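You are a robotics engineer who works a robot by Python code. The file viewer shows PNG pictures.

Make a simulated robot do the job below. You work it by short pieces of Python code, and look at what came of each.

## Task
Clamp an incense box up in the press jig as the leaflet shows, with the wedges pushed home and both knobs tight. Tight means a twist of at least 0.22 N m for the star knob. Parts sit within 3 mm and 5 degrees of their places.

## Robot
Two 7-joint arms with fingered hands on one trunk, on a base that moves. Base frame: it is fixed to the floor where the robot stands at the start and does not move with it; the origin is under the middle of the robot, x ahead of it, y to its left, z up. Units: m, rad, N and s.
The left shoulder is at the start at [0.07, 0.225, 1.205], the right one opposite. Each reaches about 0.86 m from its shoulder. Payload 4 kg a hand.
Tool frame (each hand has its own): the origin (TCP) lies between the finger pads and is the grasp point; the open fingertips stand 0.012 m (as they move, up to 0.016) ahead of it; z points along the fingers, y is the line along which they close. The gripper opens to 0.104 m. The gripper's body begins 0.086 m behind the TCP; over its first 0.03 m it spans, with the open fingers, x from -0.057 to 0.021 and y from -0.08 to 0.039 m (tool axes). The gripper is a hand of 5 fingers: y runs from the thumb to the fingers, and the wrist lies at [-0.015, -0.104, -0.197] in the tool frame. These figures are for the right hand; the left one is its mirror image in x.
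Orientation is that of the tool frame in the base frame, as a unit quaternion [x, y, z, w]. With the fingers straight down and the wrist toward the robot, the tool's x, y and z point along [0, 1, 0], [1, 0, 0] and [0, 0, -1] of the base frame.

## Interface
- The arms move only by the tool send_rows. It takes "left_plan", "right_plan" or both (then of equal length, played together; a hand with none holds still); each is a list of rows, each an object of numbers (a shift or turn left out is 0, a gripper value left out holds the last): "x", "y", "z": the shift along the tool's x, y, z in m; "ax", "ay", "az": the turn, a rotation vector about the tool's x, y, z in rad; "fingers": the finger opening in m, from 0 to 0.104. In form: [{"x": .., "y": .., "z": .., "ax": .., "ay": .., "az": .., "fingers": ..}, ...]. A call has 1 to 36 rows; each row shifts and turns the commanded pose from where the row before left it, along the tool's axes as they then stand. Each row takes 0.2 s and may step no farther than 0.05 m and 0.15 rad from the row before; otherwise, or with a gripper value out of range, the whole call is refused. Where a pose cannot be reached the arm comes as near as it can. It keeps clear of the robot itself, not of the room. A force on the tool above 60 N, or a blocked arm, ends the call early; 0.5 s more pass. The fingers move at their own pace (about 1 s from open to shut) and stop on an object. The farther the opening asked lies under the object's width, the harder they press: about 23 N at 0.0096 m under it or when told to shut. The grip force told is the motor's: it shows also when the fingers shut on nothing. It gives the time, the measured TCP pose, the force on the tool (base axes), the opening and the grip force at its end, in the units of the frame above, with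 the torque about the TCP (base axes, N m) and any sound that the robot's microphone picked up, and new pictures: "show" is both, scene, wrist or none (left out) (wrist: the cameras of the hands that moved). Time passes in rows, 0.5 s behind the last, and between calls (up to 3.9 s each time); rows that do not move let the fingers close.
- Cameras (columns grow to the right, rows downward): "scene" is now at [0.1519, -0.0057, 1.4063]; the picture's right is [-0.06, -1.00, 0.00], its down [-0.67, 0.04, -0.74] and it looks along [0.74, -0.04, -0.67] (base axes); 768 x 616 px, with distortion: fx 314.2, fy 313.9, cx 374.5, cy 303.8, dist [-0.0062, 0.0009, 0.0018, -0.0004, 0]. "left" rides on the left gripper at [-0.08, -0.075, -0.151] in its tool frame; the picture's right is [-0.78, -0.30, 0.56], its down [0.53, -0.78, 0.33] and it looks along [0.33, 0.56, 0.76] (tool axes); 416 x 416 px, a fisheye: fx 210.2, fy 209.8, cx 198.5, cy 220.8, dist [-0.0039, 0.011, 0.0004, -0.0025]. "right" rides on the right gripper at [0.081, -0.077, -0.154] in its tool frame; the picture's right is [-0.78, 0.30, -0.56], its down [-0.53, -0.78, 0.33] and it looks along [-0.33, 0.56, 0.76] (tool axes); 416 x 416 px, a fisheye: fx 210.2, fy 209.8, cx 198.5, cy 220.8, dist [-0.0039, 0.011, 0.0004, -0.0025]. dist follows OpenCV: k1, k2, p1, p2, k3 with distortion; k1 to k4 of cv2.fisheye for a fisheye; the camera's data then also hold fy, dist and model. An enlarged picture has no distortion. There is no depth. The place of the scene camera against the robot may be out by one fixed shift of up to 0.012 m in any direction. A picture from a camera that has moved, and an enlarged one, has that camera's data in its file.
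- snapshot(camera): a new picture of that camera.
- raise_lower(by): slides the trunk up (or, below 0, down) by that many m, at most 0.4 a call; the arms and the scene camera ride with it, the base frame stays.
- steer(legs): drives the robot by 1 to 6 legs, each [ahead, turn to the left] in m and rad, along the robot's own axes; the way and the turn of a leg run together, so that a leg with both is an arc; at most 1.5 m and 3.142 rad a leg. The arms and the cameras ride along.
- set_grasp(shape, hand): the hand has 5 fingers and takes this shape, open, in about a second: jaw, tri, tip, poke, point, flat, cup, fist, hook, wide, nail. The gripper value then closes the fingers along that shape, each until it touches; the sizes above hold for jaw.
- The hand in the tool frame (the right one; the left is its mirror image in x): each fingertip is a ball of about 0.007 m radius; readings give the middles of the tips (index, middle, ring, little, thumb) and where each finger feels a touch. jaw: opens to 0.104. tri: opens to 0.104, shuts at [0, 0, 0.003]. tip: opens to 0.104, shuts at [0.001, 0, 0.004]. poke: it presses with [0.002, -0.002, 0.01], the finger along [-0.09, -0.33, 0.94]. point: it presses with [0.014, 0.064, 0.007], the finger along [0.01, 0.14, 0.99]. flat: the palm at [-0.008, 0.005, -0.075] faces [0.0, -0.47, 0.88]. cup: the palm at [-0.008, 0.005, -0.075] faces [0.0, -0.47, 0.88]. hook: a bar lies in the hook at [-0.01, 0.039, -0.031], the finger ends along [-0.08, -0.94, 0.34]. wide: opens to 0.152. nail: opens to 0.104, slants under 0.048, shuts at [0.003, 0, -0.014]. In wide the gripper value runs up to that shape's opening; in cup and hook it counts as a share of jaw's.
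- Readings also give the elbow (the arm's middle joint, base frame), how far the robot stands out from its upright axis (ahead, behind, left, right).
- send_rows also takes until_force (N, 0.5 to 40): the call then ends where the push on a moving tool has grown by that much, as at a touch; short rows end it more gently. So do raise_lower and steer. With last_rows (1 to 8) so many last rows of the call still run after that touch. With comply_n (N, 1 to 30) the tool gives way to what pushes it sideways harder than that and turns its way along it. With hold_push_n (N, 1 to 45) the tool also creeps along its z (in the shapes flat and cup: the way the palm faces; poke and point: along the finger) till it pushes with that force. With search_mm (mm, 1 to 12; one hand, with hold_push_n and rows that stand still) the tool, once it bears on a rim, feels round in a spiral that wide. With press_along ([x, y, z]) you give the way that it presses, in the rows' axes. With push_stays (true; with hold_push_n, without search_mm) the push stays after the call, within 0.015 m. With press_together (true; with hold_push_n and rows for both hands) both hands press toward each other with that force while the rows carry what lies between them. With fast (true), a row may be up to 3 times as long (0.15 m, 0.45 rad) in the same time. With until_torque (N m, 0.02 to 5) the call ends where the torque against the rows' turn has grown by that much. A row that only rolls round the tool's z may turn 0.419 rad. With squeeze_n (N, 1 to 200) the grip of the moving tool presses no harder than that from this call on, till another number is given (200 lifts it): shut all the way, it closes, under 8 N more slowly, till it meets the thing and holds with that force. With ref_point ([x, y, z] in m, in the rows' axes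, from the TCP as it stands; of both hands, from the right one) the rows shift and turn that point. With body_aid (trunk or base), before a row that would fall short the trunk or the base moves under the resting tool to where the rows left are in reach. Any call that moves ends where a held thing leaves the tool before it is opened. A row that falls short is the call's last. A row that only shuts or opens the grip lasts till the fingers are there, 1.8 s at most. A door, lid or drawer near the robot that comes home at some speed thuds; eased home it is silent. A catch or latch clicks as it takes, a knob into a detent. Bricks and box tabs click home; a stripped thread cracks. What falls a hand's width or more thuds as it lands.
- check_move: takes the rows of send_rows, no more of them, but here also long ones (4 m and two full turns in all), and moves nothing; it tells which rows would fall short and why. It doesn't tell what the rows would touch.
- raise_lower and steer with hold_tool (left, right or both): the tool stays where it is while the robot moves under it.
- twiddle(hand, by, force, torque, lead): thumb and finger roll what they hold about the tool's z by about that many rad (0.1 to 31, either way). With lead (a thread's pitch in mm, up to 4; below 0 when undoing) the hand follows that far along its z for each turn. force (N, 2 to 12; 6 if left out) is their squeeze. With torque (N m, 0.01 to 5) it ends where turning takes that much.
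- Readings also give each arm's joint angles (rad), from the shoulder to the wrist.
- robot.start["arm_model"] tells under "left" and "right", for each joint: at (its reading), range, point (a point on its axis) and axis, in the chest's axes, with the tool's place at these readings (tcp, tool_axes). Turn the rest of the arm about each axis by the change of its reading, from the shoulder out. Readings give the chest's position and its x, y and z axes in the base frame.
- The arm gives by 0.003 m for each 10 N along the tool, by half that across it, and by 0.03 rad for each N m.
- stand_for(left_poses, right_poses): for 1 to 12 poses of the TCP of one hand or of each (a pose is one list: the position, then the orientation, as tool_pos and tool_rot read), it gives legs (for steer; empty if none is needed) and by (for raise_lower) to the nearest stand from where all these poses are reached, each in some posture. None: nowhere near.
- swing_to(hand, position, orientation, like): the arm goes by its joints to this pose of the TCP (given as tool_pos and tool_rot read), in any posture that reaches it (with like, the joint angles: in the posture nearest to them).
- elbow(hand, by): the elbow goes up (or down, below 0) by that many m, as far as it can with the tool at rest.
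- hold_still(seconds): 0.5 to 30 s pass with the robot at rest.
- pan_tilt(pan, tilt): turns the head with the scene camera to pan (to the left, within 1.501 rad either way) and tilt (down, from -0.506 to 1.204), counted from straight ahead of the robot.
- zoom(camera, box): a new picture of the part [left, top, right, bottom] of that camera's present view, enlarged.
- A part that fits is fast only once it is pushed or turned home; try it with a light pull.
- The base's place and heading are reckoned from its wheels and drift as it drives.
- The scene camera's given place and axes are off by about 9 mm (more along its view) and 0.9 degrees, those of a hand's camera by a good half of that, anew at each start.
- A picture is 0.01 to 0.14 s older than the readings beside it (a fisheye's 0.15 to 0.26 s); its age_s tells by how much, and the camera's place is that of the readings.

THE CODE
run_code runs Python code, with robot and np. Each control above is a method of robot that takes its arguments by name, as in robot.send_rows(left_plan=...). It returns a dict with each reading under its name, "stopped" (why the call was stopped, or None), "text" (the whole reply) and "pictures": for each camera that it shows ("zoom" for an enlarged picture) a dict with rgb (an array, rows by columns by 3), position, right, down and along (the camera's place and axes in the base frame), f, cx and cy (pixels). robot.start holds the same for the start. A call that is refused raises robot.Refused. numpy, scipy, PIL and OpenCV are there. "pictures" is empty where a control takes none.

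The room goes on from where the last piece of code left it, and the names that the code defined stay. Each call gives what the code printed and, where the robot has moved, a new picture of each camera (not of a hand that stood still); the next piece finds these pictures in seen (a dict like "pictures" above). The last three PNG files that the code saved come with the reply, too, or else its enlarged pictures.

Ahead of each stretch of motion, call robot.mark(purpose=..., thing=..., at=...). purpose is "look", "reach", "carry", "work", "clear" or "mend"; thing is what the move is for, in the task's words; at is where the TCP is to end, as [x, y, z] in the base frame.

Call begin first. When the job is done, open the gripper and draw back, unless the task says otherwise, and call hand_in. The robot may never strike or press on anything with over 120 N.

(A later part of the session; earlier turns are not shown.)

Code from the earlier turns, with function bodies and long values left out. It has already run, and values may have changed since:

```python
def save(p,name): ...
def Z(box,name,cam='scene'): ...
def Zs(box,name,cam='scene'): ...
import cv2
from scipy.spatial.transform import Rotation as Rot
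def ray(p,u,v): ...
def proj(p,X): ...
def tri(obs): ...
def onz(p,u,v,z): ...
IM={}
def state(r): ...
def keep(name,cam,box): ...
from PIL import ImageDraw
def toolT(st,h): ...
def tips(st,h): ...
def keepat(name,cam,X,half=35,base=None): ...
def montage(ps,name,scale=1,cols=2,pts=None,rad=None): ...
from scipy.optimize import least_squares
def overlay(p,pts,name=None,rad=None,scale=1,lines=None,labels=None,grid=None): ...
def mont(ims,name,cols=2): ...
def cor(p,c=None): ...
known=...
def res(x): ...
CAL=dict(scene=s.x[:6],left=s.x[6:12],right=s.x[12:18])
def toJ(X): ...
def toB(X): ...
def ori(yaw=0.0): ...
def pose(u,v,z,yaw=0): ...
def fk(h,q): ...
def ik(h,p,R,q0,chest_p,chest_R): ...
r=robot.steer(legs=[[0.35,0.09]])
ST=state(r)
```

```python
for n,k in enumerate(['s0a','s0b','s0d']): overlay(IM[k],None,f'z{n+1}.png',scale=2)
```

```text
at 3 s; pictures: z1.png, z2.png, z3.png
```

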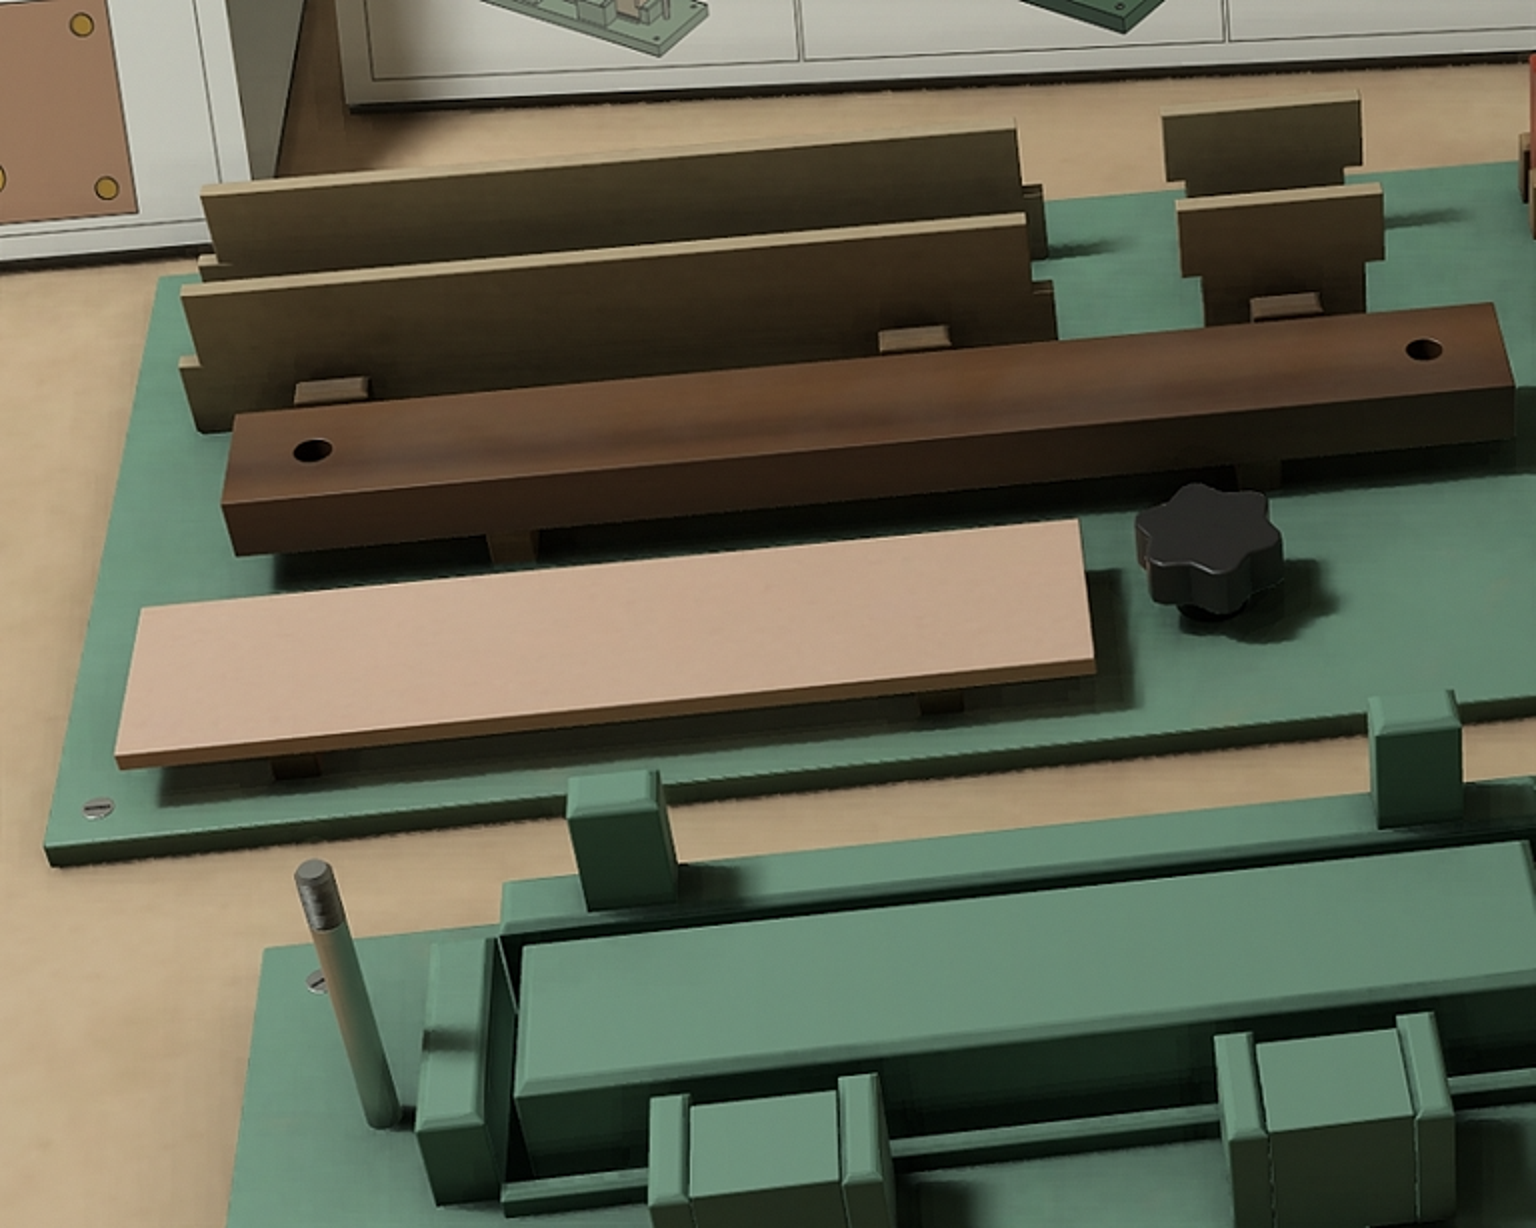

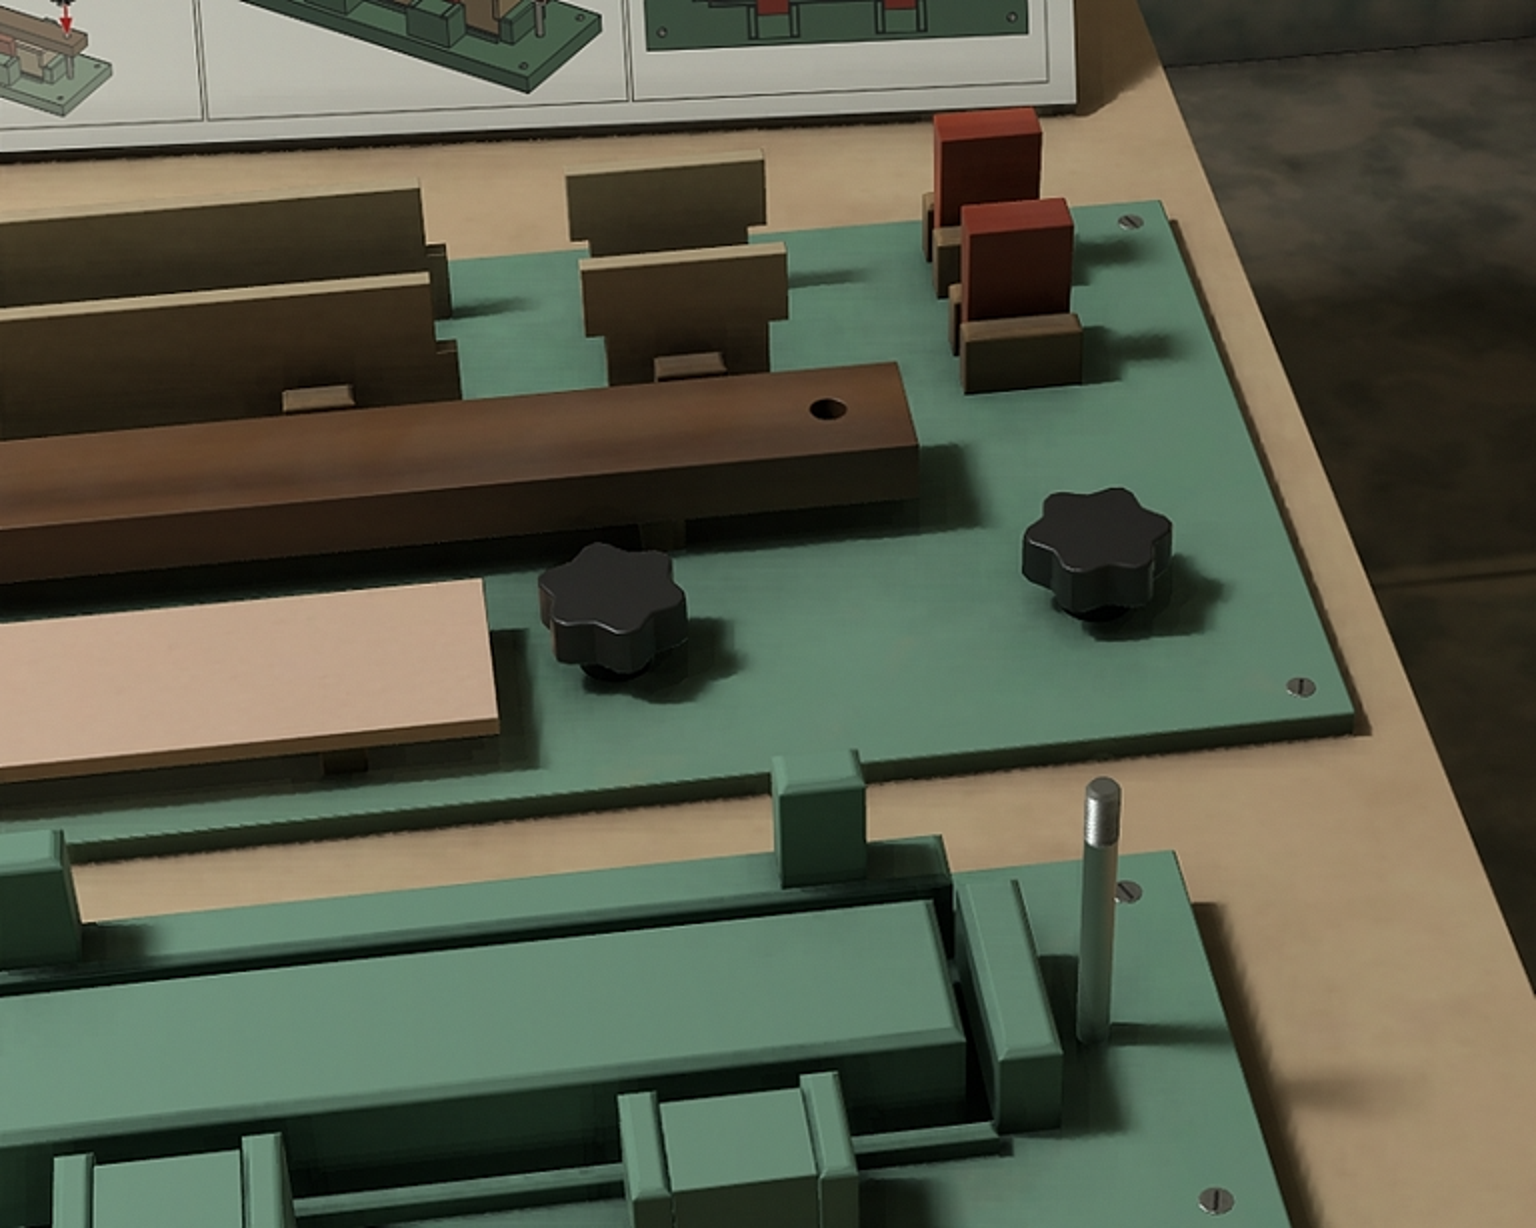

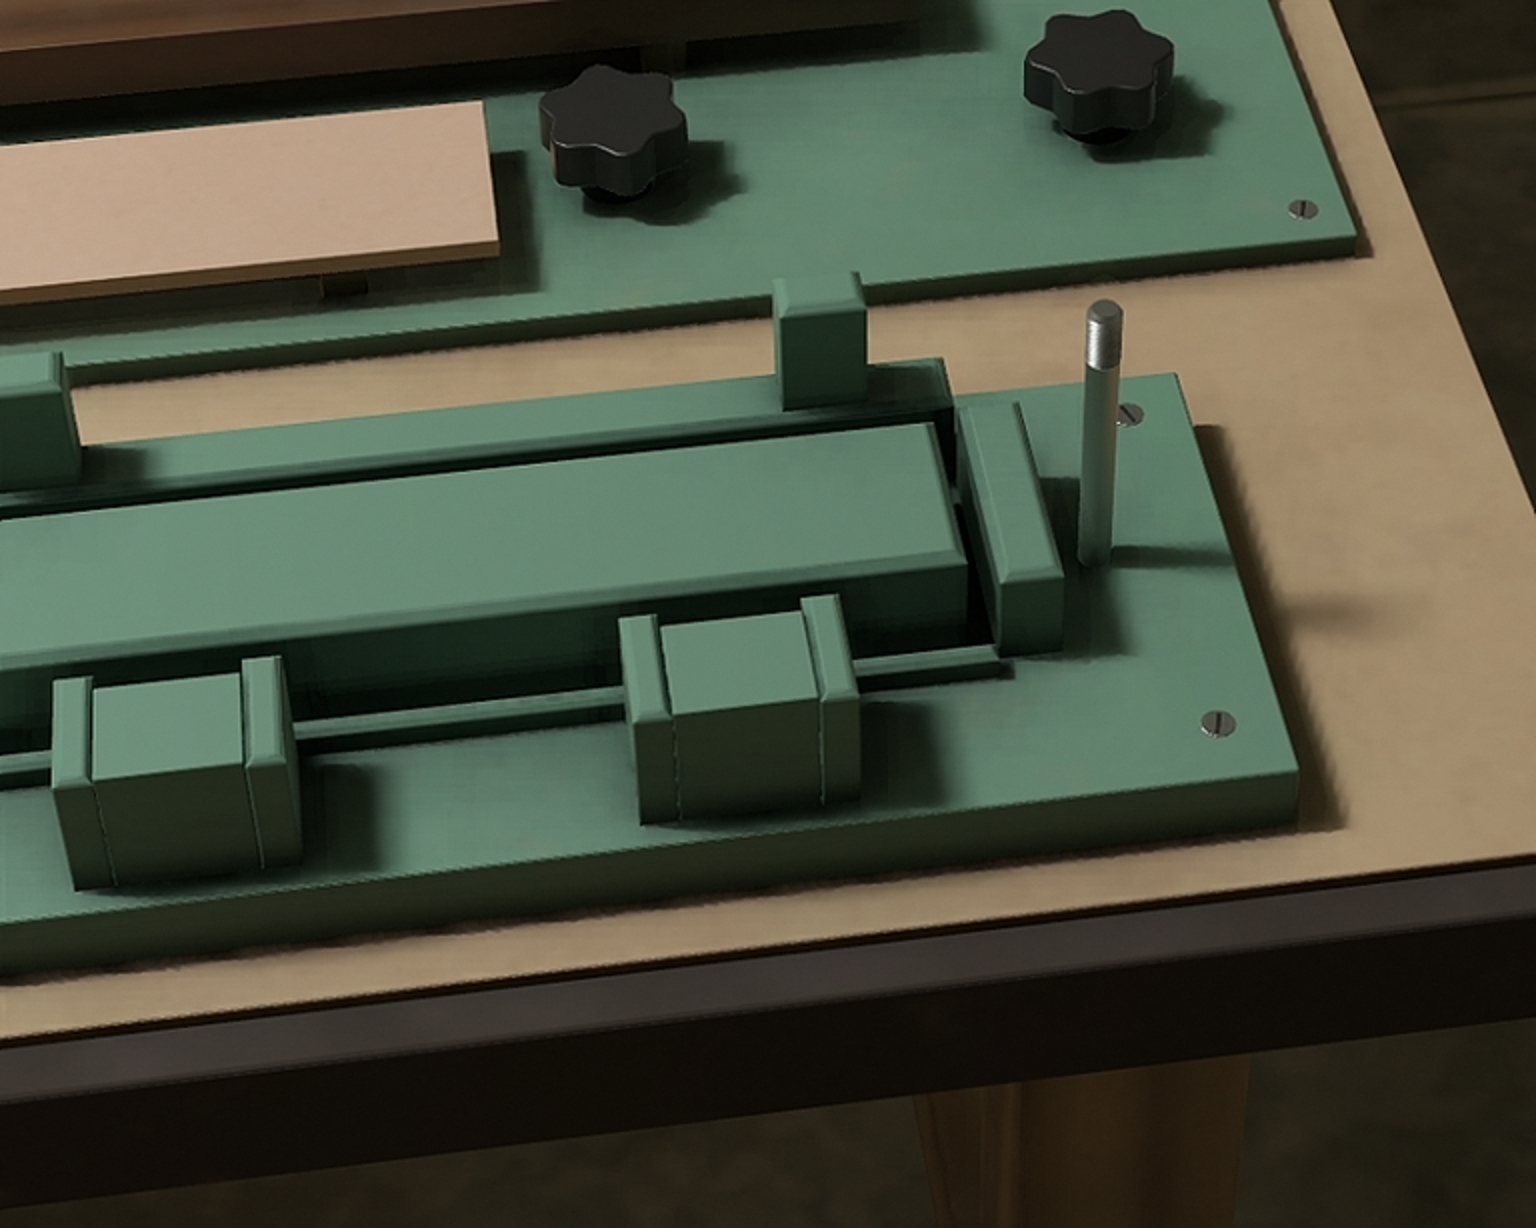

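```python
PAR=dict(x0=0.761,y0=0.0775,th=0.09,zb=0.793,zt=0.782,bu0=-0.072,bu1=0.06,bv=0.18,su0=-0.056,su1=0.045,sv=0.166,cu=0.025,cv=0.115,zc=0.82,ru=0,rv=0.15,zr=0.866,
 eu=0.03,ev0=0.121,ev1=0.133,ze=0.82,fu0=0.03,fv=0.121,zf=0.82,rlu=-0.037,rlv=0.12,wu0=-0.066,wu1=-0.04,wv0=0.04,wv1=0.07,zw=0.825,pu=0.033,pv0=0.08,pv1=0.097,zp=0.84,zp0=0.82,
 tu0=0.1,tu1=0.36,tv0=-0.245,tv1=0.24,tsu0=0.115,tsu1=0.35,tsv0=-0.23,tsv1=0.23,
 plu=0.151,plv=0.1,pla=0,plw=0.03,pll=0.12,plz=0.80,plt=0.004,bau=0.222,bav=0.03,baa=0,baw=0.02,bal=0.167,baz=0.815,bat=0.018,bah=0.15,
 s1u=0.282,s1v=0.099,s1a=0,s1l=0,s2u=0.329,s2v=0.099,s2a=0,s2l=0,st=0.0025,sl=0.115,sl2=0.12,sh=0.045,sh2=0.022,
 e1u=0.281,e1v=-0.086,e1a=0,e1l=0,e2u=0.327,e2v=-0.086,e2a=0,e2l=0,el=0.029,el2=0.024,eh2=0.022,
 w1u=0.279,w1v=-0.18,w2u=0.329,w2v=-0.18,wt=0.007,wl=0.015,w1z=0.835,w2z=0.835,w1a=0,w2a=0,k1u=0.165,k1v=-0.053,k2u=0.165,k2v=-0.183,kz=0.807,dx0=0,dy0=0,dt0=0)
PRI={'dx0':(0,0.006),'dy0':(0,0.006),'dt0':(0,0.01),'ru':(0,0.0005)}
for k in ['pla','baa','s1a','s2a','e1a','e2a','w1a','w2a']: PRI[k]=(0,0.02)
for k in ['s1l','s2l','e1l','e2l']: PRI[k]=(0,0.02)
def loc(u,v,a,du,dv,z): return (u+du*np.cos(a)-dv*np.sin(a),v+du*np.sin(a)+dv*np.cos(a),z)
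PT={}
for s,sg in (('L',1),('R',-1)):
    g=str(sg)
    PT.update({'scB'+s:f'su1,{g}*sv,zb','scF'+s:f'su0,{g}*sv,zb','rod'+s:f'ru,{g}*rv,zr','bF'+s:f'bu0,{g}*bv,zb','bB'+s:f'bu1,{g}*bv,zb','cF'+s:f'-cu,{g}*cv,zc','cFb'+s:f'-cu,{g}*cv,zb',
     'eo'+s:f'-eu,{g}*ev1,ze','ei'+s:f'-eu,{g}*ev0,ze','eob'+s:f'-eu,{g}*ev1,zb','eib'+s:f'-eu,{g}*ev0,zb','f'+s:f'fu0,{g}*fv,zf','rail'+s:f'rlu,{g}*rlv,zb',
     'wFo'+s:f'wu0,{g}*wv1,zw','wFi'+s:f'wu0,{g}*wv0,zw','wRo'+s:f'wu1,{g}*wv1,zw','wRi'+s:f'wu1,{g}*wv0,zw','wbo'+s:f'wu0,{g}*wv1,zb','wbi'+s:f'wu0,{g}*wv0,zb',
     'po'+s:f'pu,{g}*pv1,zp','pi'+s:f'pu,{g}*pv0,zp','pob'+s:f'pu,{g}*pv1,zp0','pib'+s:f'pu,{g}*pv0,zp0'})
    t='1' if sg>0 else '0'
    PT.update({'tsF'+s:f'tsu0,tsv{t},zt','tsB'+s:f'tsu1,tsv{t},zt','tF'+s:f'tu0,tv{t},zt','tB'+s:f'tu1,tv{t},zt',
     'plF'+s:f'loc(plu,plv,pla,-plw,{g}*pll,plz)','plB'+s:f'loc(plu,plv,pla,plw,{g}*pll,plz)','plFb'+s:f'loc(plu,plv,pla,-plw,{g}*pll,plz-plt)',
     'baF'+s:f'loc(bau,bav,baa,-baw,{g}*bal,baz)','baB'+s:f'loc(bau,bav,baa,baw,{g}*bal,baz)','baFb'+s:f'loc(bau,bav,baa,-baw,{g}*bal,baz-bat)','hole'+s:f'loc(bau,bav,baa,0,{g}*bah,baz)'})
    for n in ('s1','s2'):
        PT.update({n+'F'+s:f'loc({n}u,{n}v,{n}a,-st+{n}l*sh,{g}*sl,zt+sh)',n+'B'+s:f'loc({n}u,{n}v,{n}a,st+{n}l*sh,{g}*sl,zt+sh)',n+'m'+s:f'loc({n}u,{n}v,{n}a,-st+{n}l*sh2,{g}*sl2,zt+sh2)',n+'b'+s:f'loc({n}u,{n}v,{n}a,-st,{g}*sl2,zt)'})
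    for n in ('e1','e2'):
        PT.update({n+'F'+s:f'loc({n}u,{n}v,{n}a,-st+{n}l*sh,{g}*el,zt+sh)',n+'B'+s:f'loc({n}u,{n}v,{n}a,st+{n}l*sh,{g}*el,zt+sh)',n+'m'+s:f'loc({n}u,{n}v,{n}a,-st+{n}l*eh2,{g}*el,zt+eh2)',n+'b'+s:f'loc({n}u,{n}v,{n}a,-st,{g}*el2,zt)'})
    for n in ('w1','w2'):
        PT.update({n+'F'+s:f'loc({n}u,{n}v,{n}a,-wt,{g}*wl,{n}z)',n+'B'+s:f'loc({n}u,{n}v,{n}a,wt,{g}*wl,{n}z)'})
PT['k1']='k1u,k1v,kz';PT['k2']='k2u,k2v,kz'
OBS=[]
def add(img,scale,sig=1.0,off=(0,0),**kw):
    for n,(u,v) in kw.items():
        assert n in PT,n
        OBS.append((img,n,(u-off[0]+0.5)/scale-0.5,(v-off[1]+0.5)/scale-0.5,sig))
add('s1a',2,scBL=(291,332),scFL=(169,1017),rodL=(244,397),bFL=(46,1146),bBL=(218,261),cFL=(521,692),cFbL=(549,757),eoL=(375,743),eiL=(474,738),eobL=(407,804),fL=(529,349),railL=(502,840),
 wFoL=(753,971),wFiL=(976,958),wRoL=(766,772),wRiL=(980,759),wboL=(782,1051),wbiL=(996,1037),poL=(627,235),piL=(757,229),pobL=(652,319),pibL=(778,313))
add('s1b',2,scBR=(1145,275),scFR=(1293,927),rodR=(1166,332),bFR=(1417,1036),bBR=(1212,197),cFR=(934,653),cFbR=(920,721),eiR=(983,693),eoR=(1077,687),eobR=(1060,749),eibR=(970,754),fR=(912,316),railR=(972,794),
 wFiR=(502,974),wFoR=(718,959),wRiR=(488,779),wRoR=(696,765),wbiR=(498,1055),wboR=(709,1042),piR=(676,224),poR=(802,218),pibR=(666,312),pobR=(791,306))
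add('s1c',2,tsFL=(141,1113),tFL=(64,1177),tBL=(323,187),plFL=(163,1065),plFR=(1490,993),plBL=(228,797),plBR=(1476,732),plFbL=(168,1080),plFbR=(1491,1007),baFL=(344,648),baBL=(379,491),holeL=(472,561),baFbL=(364,702),
 s1FL=(323,313),s1FR=(1428,261),s1BL=(326,295),s1BR=(1426,243),s1mL=(320,389),s1mR=(1458,335),s1bL=(343,456),s1bR=(1460,403),s2FL=(366,141),s2FR=(1421,94),s2BL=(368,124),s2BR=(1420,77),s2bL=(386,284),s2bR=(1451,235))
add('s1d',2,tsBR=(1123,214),tsFR=(1377,1061),tFR=(1454,1114),tBR=(1162,179),baFR=(857,644),baBR=(827,493),holeR=(735,571),baFbR=(853,699),
 e1FL=(410,336),e1FR=(685,323),e1BL=(410,318),e1BR=(682,305),e1mL=(412,407),e1mR=(681,394),e1bL=(438,477),e1bR=(649,466),e2FL=(395,169),e2FR=(657,157),e2BL=(396,152),e2BR=(655,140),e2mL=(396,240),e2mR=(653,228),e2bL=(421,309),e2bR=(624,298),
 w1FL=(929,312),w1FR=(1073,306),w1BL=(920,265),w1BR=(1059,258),w2FL=(891,148),w2FR=(1027,142),w2BL=(883,103),w2BR=(1015,97),k1=(435,861),k2=(1103,804),plFR=(273,1075),plBR=(259,815))
add('s0a',2,tsFL=(98,808),tFL=(45,846),tBL=(158,277),plFL=(115,755),plFR=(1095,658),plBL=(142,608),plBR=(1078,519),plFbL=(118,770),plFbR=(1096,673),baFL=(221,505),baBL=(235,415),baFR=(1513,385),baBR=(1493,303),holeL=(313,450),holeR=(1424,349),baFbL=(236,556),
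 s1FL=(181,297),s1FR=(1026,223),s1BL=(182,286),s1BR=(1024,212),s1mL=(179,367),s1bL=(199,433),s2FL=(201,196),s2FR=(1015,128),s2bR=(1047,258),e1FL=(1177,211),e1FR=(1383,194),e1mL=(1183,276),e1mR=(1385,260),e2FL=(1162,116),e2FR=(1361,99),e2mL=(1167,181),e2mR=(1363,165),
 rodL=(313,870),cFL=(516,1099),eoL=(416,1132),eiL=(484,1126),eobL=(438,1205),fL=(500,936),bBL=(264,949),poL=(567,818),piL=(661,810),pobL=(588,910),pibL=(679,902),k1=(1209,529))
add('s0b',2,tsBR=(1130,221),tsFR=(1300,687),tFR=(1354,713),tBR=(1161,200),w1FL=(969,230),w1FR=(1073,223),w1BL=(961,206),w1BR=(1064,198),w2FL=(941,139),w2FR=(1042,132),w2BL=(934,115),w2BR=(1033,108),k2=(1097,529.5),
 rodR=(1103,788),scBR=(1126,891),scFR=(1216,1201),cFR=(965,1040),eiR=(1001,1061),eoR=(1062,1055),eobR=(1060,1127),fR=(952,886),bBR=(1174,851),piR=(780,794),poR=(865,786),pibR=(783,886),pobR=(866,878))
add('s0d',2,bFR=(1298,768),scFR=(1218,723),wFiR=(676,713),wFoR=(818,699),wRiR=(661,625),wRoR=(801,611),wbiR=(680,821),wboR=(822,805),wFoL=(93,780),wFiL=(244,764),wRoL=(94,688),wRiL=(240,673),wboL=(116,886),wbiL=(262,868),railR=(1000,675))
add('s0c',1,scFL=(112,450),bFL=(73,486))
add('R0',1,1.5,rodL=(188,278),scFL=(166,316),scFR=(322,396),tsFL=(203,257))
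add('L0',1,1.5,rodR=(247,204),scFR=(284,246),tsFR=(235,188))
KNOWN=[(a,X,u,v,0.001) for a,X,u,v in known]
def cor(p,c=None):
    c=CAL[p['cam']] if c is None else c
    Av=np.stack([p['right'],p['down'],p['along']],1)
    A=p.get('A0',Av)
    U,_,Vt=np.linalg.svd(A);A=U@Vt
    U,_,Vt=np.linalg.svd(Av);Av=U@Vt
    B=A@Rot.from_rotvec(c[3:6]).as_matrix()@A.T@Av
    q=dict(p);q['position']=np.array(p['position'])+A@c[:3];q['right'],q['down'],q['along']=B.T
    if 'pk' in p and p['pk'] in PN:
        n=PN[p['pk']];Rn=Rot.from_rotvec(n[3:]).as_matrix();q['position']=q['position']+n[:3];q['right'],q['down'],q['along']=(Rn@B).T
    return q
PN={}
CODE={}
def ptJ(n,par=None):
    if n not in CODE: CODE[n]=compile(PT[n],n,'eval')
    return np.array(eval(CODE[n],{'loc':loc},PAR if par is None else par),float)
def toB(X,par=None):
    par=par or PAR;c,s=np.cos(par['th']),np.sin(par['th']);return np.array(X,float)@np.array([[c,s,0],[-s,c,0],[0,0,1]])+[par['x0'],par['y0'],0]
def toJ(X,par=None):
    par=par or PAR;c,s=np.cos(par['th']),np.sin(par['th']);return (np.array(X,float)-[par['x0'],par['y0'],0])@np.array([[c,-s,0],[s,c,0],[0,0,1]])
EXTRA=[]
def posekey(p): return (p['cam'],)+tuple(np.round(p['position'],4))
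def BA(verbose=True,pn=(0.0004,0.001)):
    global PAR,CAL,PN,COV
    keys=list(PAR);imgs=sorted({o[0] for o in OBS}|{k[0] for k in KNOWN})
    for a in imgs: IM[a]['pk']=posekey(IM[a])
    pks=sorted({IM[a]['pk'] for a in imgs})
    by={a:[o for o in OBS if o[0]==a] for a in imgs};used=sorted({o[1] for o in OBS})
    x0=np.r_[CAL['scene'],CAL['left'],CAL['right'],[PAR[k] for k in keys],np.concatenate([PN.get(k,np.zeros(6)) for k in pks])];P0=dict(PAR)
    def unpack(x):
        global PN
        PN=dict(zip(pks,x[18+len(keys):].reshape(-1,6)))
        return dict(scene=x[:6],left=x[6:12],right=x[12:18]),dict(zip(keys,x[18:18+len(keys)]))
    def f(x,det=False):
        C,par=unpack(x);r=[];D=[]
        for c,s in (('scene',(0.01,0.012)),('left',(0.005,0.007)),('right',(0.005,0.007))): r+=list(C[c][:3]/s[0])+list(C[c][3:]/s[1])
        for k in keys:
            m,s=PRI.get(k,(P0[k],0.1));r.append((par[k]-m)/s)
        for k in pks: r+=list(PN[k][:3]/pn[0])+list(PN[k][3:]/pn[1])
        XJ={n:ptJ(n,par) for n in used}
        for a in imgs:
            p=cor(IM[a],C[IM[a]['cam']])
            if by[a]:
                X=toB(np.array([XJ[o[1]] for o in by[a]]),par)
                if p['st']['time']<1: X=X@Rot.from_euler('z',par['dt0']).as_matrix().T+[par['dx0'],par['dy0'],0]
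                e=proj(p,X)-np.array([o[2:4] for o in by[a]]);r+=list((e/np.array([o[4] for o in by[a]])[:,None]).ravel())
                if det: D+=[(a,o[1],ee) for o,ee in zip(by[a],e)]
            for k in KNOWN:
                if k[0]==a:
                    pp=cor({kk:vv for kk,vv in IM[a].items() if kk!='pk'},C[IM[a]['cam']]) if IM[a]['cam']!='scene' else p
                    dep=(k[1]-pp['position'])@pp['along'];e=(proj(pp,k[1])[0]-k[2:4])/(pp['f']/dep);r+=list(e/k[4])
                    if det: D.append((a,'tip(mm)',e*1000))
        for g in EXTRA: r+=list(np.atleast_1d(g(par)))
        return D if det else np.array(r)
    s=least_squares(f,x0,loss='soft_l1',f_scale=1.5,x_scale=0.001,max_nfev=25)
    CAL,PAR=unpack(s.x);sd=np.sqrt(np.diag(np.linalg.inv(s.jac.T@s.jac)));COV=dict(zip(keys,sd[18:]))
    D=f(s.x,True)
    if verbose:
        print('cost',round(s.cost,1),'n',len(s.fun));print(s.x[:18].reshape(3,6));print(sd[:18].reshape(3,6))
        print('big:',[(a,n,e.round(1).tolist()) for a,n,e in D if np.abs(e).max()>(2.2 if n!='tip(mm)' else 1.2)])
def show(keys=None): print({k:round(float(PAR[k]),4) for k in (keys.split() if keys else PAR)})
import time;t=time.time();BA();show();print(time.time()-t,{k:round(COV[k],4) for k in ('x0','y0','zb','rv','th')})
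```

```text
cost 50.8 n 581
[[-0.0167 -0.0066 -0.0004  0.0085  0.0001  0.0052]
 [-0.0005  0.0012 -0.0115 -0.004   0.003   0.001 ]
 [-0.0037  0.0027  0.0011  0.0007  0.0004 -0.0004]]
[[0.0014 0.0008 0.0009 0.0019 0.0022 0.0018]
 [0.0013 0.0015 0.002  0.0058 0.0055 0.004 ]
 [0.0012 0.0015 0.0017 0.0057 0.0049 0.004 ]]
big: [('s0c', 'bFL', [-0.2, -2.9]), ('s0hl', 'tip(mm)', [1.3, 0.1])]
{'x0': 0.7506, 'y0': 0.0775, 'th': 0.0932, 'zb': 0.796, 'zt': 0.786, 'bu0': -0.0727, 'bu1': 0.0585, 'bv': 0.1804, 'su0': -0.057, 'su1': 0.0454, 'sv': 0.1659, 'cu': 0.0242, 'cv': 0.1147, 'zc': 0.8213, 'ru': -0.0003, 'rv': 0.1488, 'zr': 0.8711, 'eu': 0.0296, 'ev0': 0.1215, 'ev1': 0.1357, 'ze': 0.8194, 'fu0': 0.0292, 'fv': 0.1206, 'zf': 0.8192, 'rlu': -0.0355, 'rlv': 0.1207, 'wu0': -0.067, 'wu1': -0.041, 'wv0': 0.0449, 'wv1': 0.0757, 'zw': 0.8297, 'pu': 0.0308, 'pv0': 0.0804, 'pv1': 0.1004, 'zp': 0.8514, 'zp0': 0.823, 'tu0': 0.1147, 'tu1': 0.364, 'tv0': -0.2405, 'tv1': 0.2404, 'tsu0': 0.1268, 'tsu1': 0.3531, 'tsv0': -0.229, 'tsv1': 0.2292, 'plu': 0.155, 'plv': 0.1005, 'pla': 0.0001, 'plw': 0.0289, 'pll': 0.1205, 'plz': 0.8029, 'plt': 0.0048, 'bau': 0.2282, 'bav': 0.0302, 'baa': -0.0005, 'baw': 0.0197, 'bal': 0.1706, 'baz': 0.8155, 'bat': 0.0176, 'bah': 0.1487, 's1u': 0.2855, 's1v': 0.1005, 's1a': 0.0004, 's1l': 0.0009, 's2u': 0.3357, 's2v': 0.1006, 's2a': -0.0001, 's2l': 0.0002, 'st': 0.0026, 'sl': 0.1147, 'sl2': 0.1203, 'sh': 0.0454, 'sh2': 0.0222, 'e1u': 0.2852, 'e1v': -0.0855, 'e1a': 0.0002, 'e1l': -0.0002, 'e2u': 0.3355, 'e2v': -0.0856, 'e2a': 0.001, 'e2l': -0.0011, 'el': 0.029, 'el2': 0.0233, 'eh2': 0.0231, 'w1u': 0.285, 'w1v': -0.1804, 'w2u': 0.3352, 'w2v': -0.1807, 'wt': 0.0069, 'wl': 0.015, 'w1z': 0.8361, 'w2z': 0.8357, 'w1a': -0.001, 'w2a': -0.0011, 'k1u': 0.1667, 'k1v': -0.053, 'k2u':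 0.1719, 'k2v': -0.183, 'kz': 0.809, 'dx0': 0.0076, 'dy0': 0.0022, 'dt0': -0.0031}
16.142961025238037 {'x0': np.float64(0.0022), 'y0': np.float64(0.0011), 'zb': np.float64(0.0048), 'rv': np.float64(0.0012), 'th': np.float64(0.0028)}
at 3 s; pictures: none, as the robot has not moved
```

```python
def vview(name,cam,XJ,half=None,wid=None,out=512,base=None):
    """upright virtual view of point XJ (jig frame)"""
    b=dict(robot.snapshot(camera=cam)['pictures'][cam],cam=cam) if base is None else base
    X=toB(XJ);bc=cor(b);u,v=proj(bc,X)[0];H,W=b['rgb'].shape[:2]
    dist=np.linalg.norm(X-bc['position'])
    if half is None: half=max(35 if cam!='scene' else 64,b['f']*wid/2/dist*1.1)
    hh=half*H/W
    uc=np.clip(u,half,W-half);vc=np.clip(v,hh,H-hh)
    z=dict(robot.zoom(camera=cam,box=[int(round(uc-half)),int(round(vc-hh)),int(round(uc+half)),int(round(vc+hh))])['pictures']['zoom'])
    A0=np.stack([z['right'],z['down'],z['along']],1)
    _,al=ray(b,u,v)
    up=np.array([np.cos(PAR['th']),np.sin(PAR['th']),0])*0.5+np.array([0,0,1.])
    if abs(al@up)/np.linalg.norm(up)>0.97: up=np.array([1.,0,0])
    rt=np.cross(al,up);rt/=np.linalg.norm(rt);dn=np.cross(al,rt)
    Av=np.stack([rt,dn,al],1)
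    f=out*dist/wid if wid else out/(2*half/b['f'])
    Kv=np.array([[f,0,(out-1)/2],[0,f,(out-1)/2],[0,0,1]]);Kz=np.array([[z['f'],0,z['cx']],[0,z['f'],z['cy']],[0,0,1]])
    Hm=Kz@A0.T@Av@np.linalg.inv(Kv)
    rgb=cv2.warpPerspective(z['rgb'],Hm,(out,out),flags=cv2.INTER_CUBIC|cv2.WARP_INVERSE_MAP)
    p=dict(rgb=rgb,position=z['position'],right=rt,down=dn,along=al,f=f,cx=(out-1)/2,cy=(out-1)/2,A0=A0,cam=cam,st=ST)
    IM[name]=p;return p
def bright(p,g=0.7):
    q=dict(p);q['rgb']=(255*(p['rgb']/255.)**g).astype(np.uint8);return q
def sheet(cam,tag,pts,wid=0.06,file='z1.png',cols=4,out=384,mark=False):
    b=dict(robot.snapshot(camera=cam)['pictures'][cam],cam=cam);ims=[]
    for n in pts:
        p=vview(tag+n,cam,ptJ(n),wid=wid,out=out,base=b)
        im=overlay(cor(bright(p)),toB(ptJ(n))[None] if mark else None);ImageDraw.Draw(im).text((3,3),n,fill=(255,255,0));ims.append(im)
    mont(ims,file,cols);SHEET[tag]=(pts,cols,out)
SHEET={}
def addsheet(tag,sig=1.5,**kw):
    pts,cols,out=SHEET[tag]
    for n,(u,v) in kw.items():
        i=int(v//out)*cols+int(u//out)
        add(tag+pts[i],1,sig,off=((i%cols)*out,(i//cols)*out),**{n:(u,v)})
sheet('left','l1',['scFL','scBL','rodL','tsFL','holeL','holeR','plFR','plBL','tsFR','tsBR','s1FL','s2FR'],0.08,'z1.png')
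sheet('right','r1',['scFR','scBR','rodR','tsFR','tsBR','holeR','holeL','plFR','plBR','s1FL','s2FR','w1FL'],0.08,'z2.png')
```

```text
at 3 s; pictures: z1.png, z2.png
```

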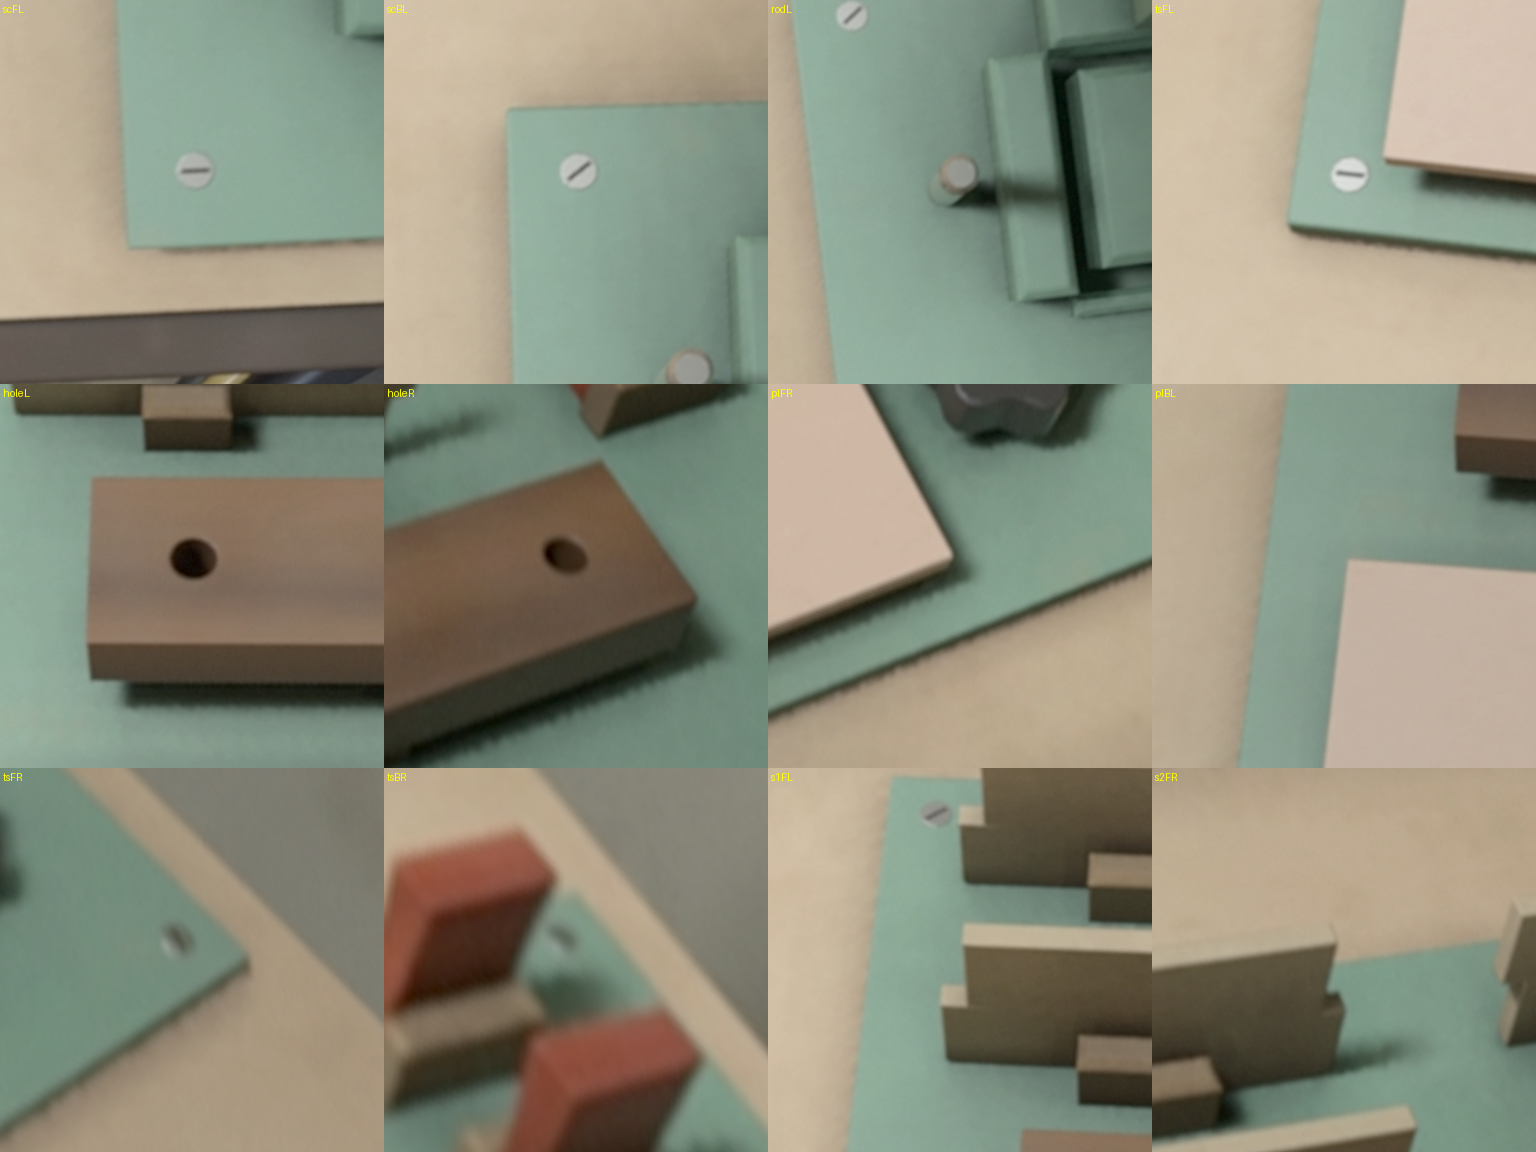

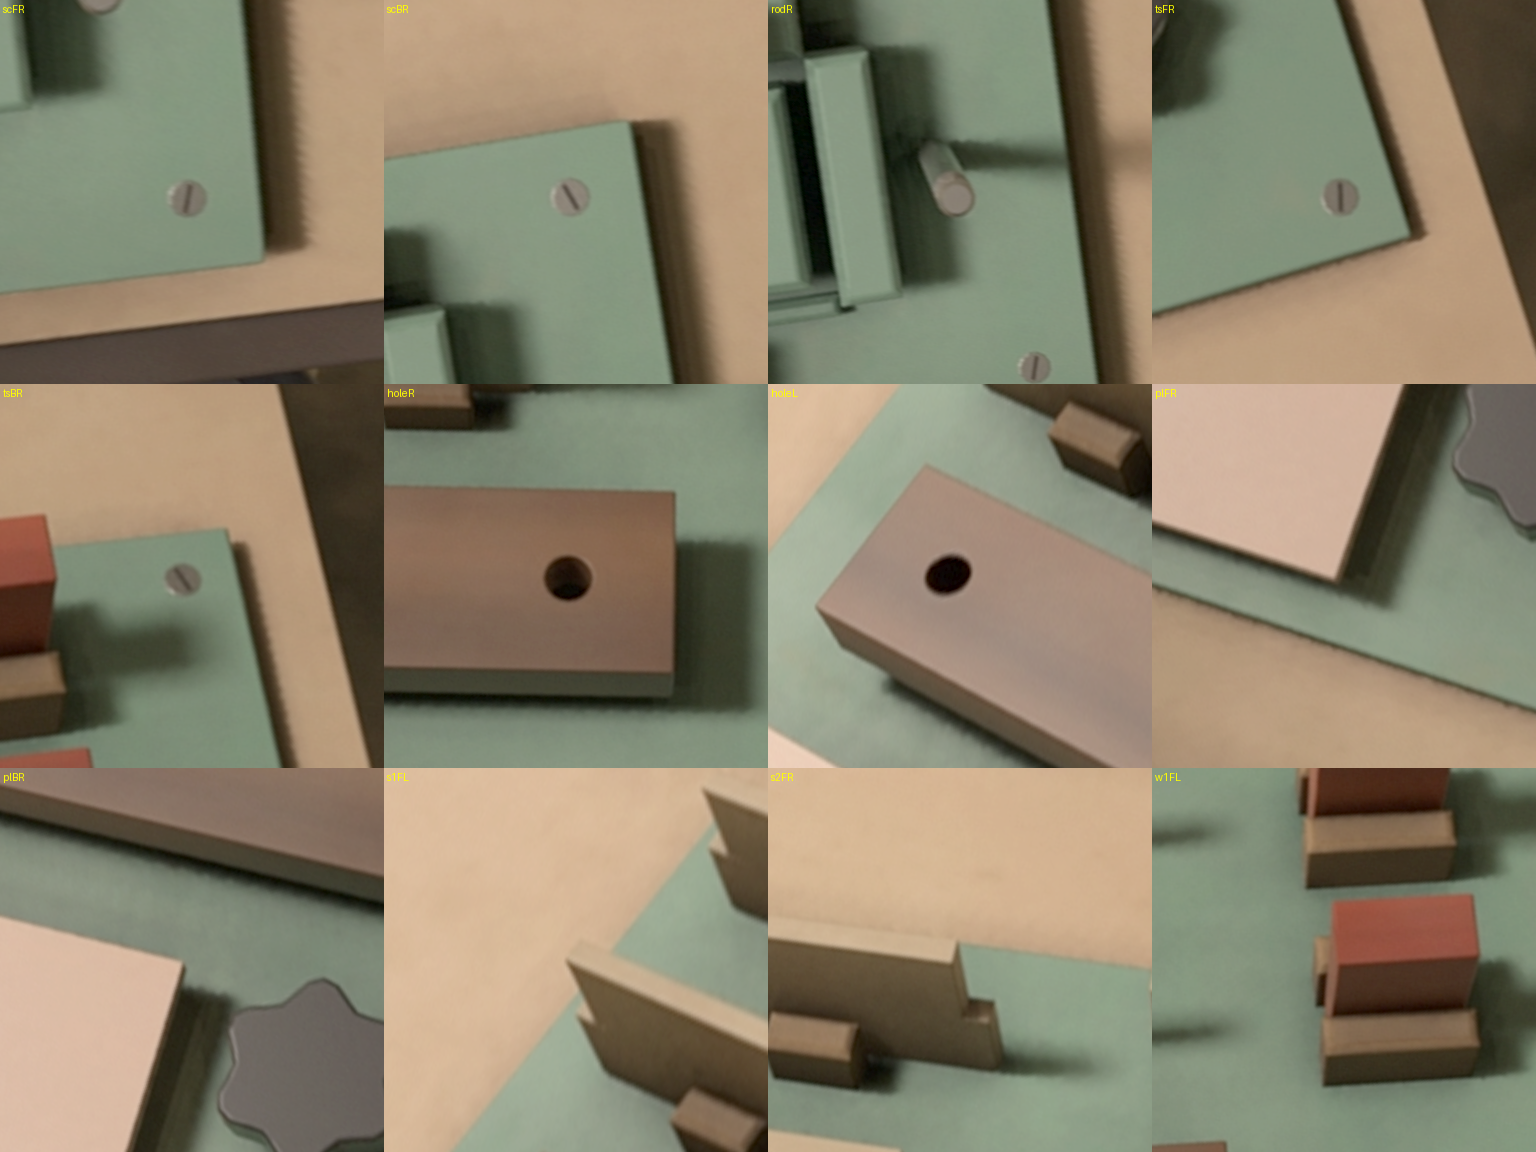

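```python
addsheet('l1',scFL=(195,170.5),scBL=(578,171),rodL=(959,174),tsFL=(1350,174),holeL=(193.5,557.5),holeR=(565,555),plFR=(953,555),plBL=(1349,560),tsFR=(177,939),tsBR=(562,937),s1FL=(963,946),s2FR=(1337,942),bFL=(128,247),bBL=(507,109),baBL=(92,478),baFL=(87,642),baFR=(697,598),baBR=(601,461))
addsheet('r1',scFR=(188.5,198.5),scBR=(570,197),rodR=(956,198),tsFR=(1340,197),tsBR=(182,579.5),holeR=(568,578),holeL=(948,574.5),plFR=(1337,579),plBR=(183,962),s1FL=(566,960),s2FR=(952,963),w1FL=(1337,964),w1FR=(1478,956),w1BL=(1334,902),w1BR=(1473,896),baBR=(675,492),baFR=(673,672),baBL=(926,464),baFL=(816,605),bFR=(263,261),bBR=(629,121))
keep('s1hr','scene',[440,190,568,293]); keep('s1hl','scene',[90,270,218,373])
tr1,tl1=tips(ST,'right'),tips(ST,'left')
for a,b,T in (('s0hr','s1hr',tr1),('s0hl','s1hl',tl1)):
    g0=cv2.cvtColor(IM[a]['rgb'],cv2.COLOR_RGB2GRAY);g1=cv2.cvtColor(IM[b]['rgb'],cv2.COLOR_RGB2GRAY)
    for k,i in zip([k for k in known if k[0]==a],(0,1,2,4)):
        u,v=k[2:4];T0=g0[v-70:v+5,u-30:u+30];m=cv2.matchTemplate(g1[v-85:v+20,u-45:u+45],T0,cv2.TM_CCOEFF_NORMED);_,mx,_,l=cv2.minMaxLoc(m)
        print(b,i,l[0]-15,l[1]-15,round(mx,2))
        KNOWN.append((b,T[i],u+l[0]-15,v+l[1]-15,0.001))
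BA();show();print({k:round(COV[k],4) for k in ('x0','y0','zb','rv','th')})
```

```text
s1hr 0 -1 0 0.91
s1hr 1 -1 0 0.96
s1hr 2 -1 1 0.95
s1hr 4 -1 0 0.97
s1hl 0 -1 1 0.97
s1hl 1 -1 1 0.93
s1hl 2 -2 1 0.92
s1hl 4 -2 1 1.0
cost 69.3 n 687
[[-0.017  -0.0065  0.0002  0.0104  0.0003  0.005 ]
 [-0.0002  0.0011 -0.0143 -0.0055  0.0012  0.0042]
 [-0.0049  0.0031  0.0006  0.0041  0.0066  0.0006]]
[[0.001  0.0007 0.0006 0.0013 0.0016 0.0012]
 [0.0007 0.0007 0.0013 0.0021 0.002  0.0016]
 [0.0007 0.0008 0.0011 0.0024 0.0023 0.0016]]
big: [('L0', 'rodR', [-0.2, -2.3]), ('R0', 'tsFL', [-2.6, 1.7]), ('l0t', 'tip(mm)', [-0.0, -1.7]), ('s0c', 'bFL', [-0.3, -3.0]), ('s1hr', 'tip(mm)', [-1.3, -0.3]), ('s1hr', 'tip(mm)', [0.6, -1.3])]
{'x0': 0.7515, 'y0': 0.0776, 'th': 0.0938, 'zb': 0.7967, 'zt': 0.7869, 'bu0': -0.0718, 'bu1': 0.0596, 'bv': 0.1803, 'su0': -0.0562, 'su1': 0.0463, 'sv': 0.1657, 'cu': 0.0234, 'cv': 0.1146, 'zc': 0.8219, 'ru': -0.0, 'rv': 0.1486, 'zr': 0.8723, 'eu': 0.0288, 'ev0': 0.1214, 'ev1': 0.1356, 'ze': 0.82, 'fu0': 0.03, 'fv': 0.1205, 'zf': 0.82, 'rlu': -0.0346, 'rlv': 0.1206, 'wu0': -0.0661, 'wu1': -0.0401, 'wv0': 0.0448, 'wv1': 0.0757, 'zw': 0.8302, 'pu': 0.0314, 'pv0': 0.0803, 'pv1': 0.1003, 'zp': 0.8521, 'zp0': 0.8238, 'tu0': 0.1155, 'tu1': 0.3652, 'tv0': -0.2406, 'tv1': 0.2402, 'tsu0': 0.1276, 'tsu1': 0.3546, 'tsv0': -0.229, 'tsv1': 0.2289, 'plu': 0.1556, 'plv': 0.1003, 'pla': 0.0006, 'plw': 0.0289, 'pll': 0.1204, 'plz': 0.804, 'plt': 0.0048, 'bau': 0.2291, 'bav': 0.0301, 'baa': -0.0006, 'baw': 0.0197, 'bal': 0.1705, 'baz': 0.8164, 'bat': 0.0176, 'bah': 0.1487, 's1u': 0.2865, 's1v': 0.1003, 's1a': 0.0011, 's1l': -0.0033, 's2u': 0.3368, 's2v': 0.1004, 's2a': -0.0001, 's2l': -0.0051, 'st': 0.0026, 'sl': 0.1146, 'sl2': 0.1202, 'sh': 0.0455, 'sh2': 0.0223, 'e1u': 0.2863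, 'e1v': -0.0855, 'e1a': 0.0006, 'e1l': -0.0044, 'e2u': 0.3367, 'e2v': -0.0857, 'e2a': 0.0022, 'e2l': -0.0072, 'el': 0.029, 'el2': 0.0233, 'eh2': 0.0232, 'w1u': 0.2857, 'w1v': -0.1805, 'w2u': 0.3363, 'w2v': -0.1808, 'wt': 0.007, 'wl': 0.0149, 'w1z': 0.8372, 'w2z': 0.8366, 'w1a': -0.0091, 'w2a': -0.0055, 'k1u': 0.1676, 'k1v': -0.053, 'k2u': 0.1728, 'k2v': -0.183, 'kz': 0.8098, 'dx0': 0.0064, 'dy0': 0.0023, 'dt0': -0.0037}
{'x0': np.float64(0.001), 'y0': np.float64(0.0005), 'zb': np.float64(0.0024), 'rv': np.float64(0.0006), 'th': np.float64(0.0016)}
at 3 s; pictures: 064_zoom.png, 065_zoom.png
```

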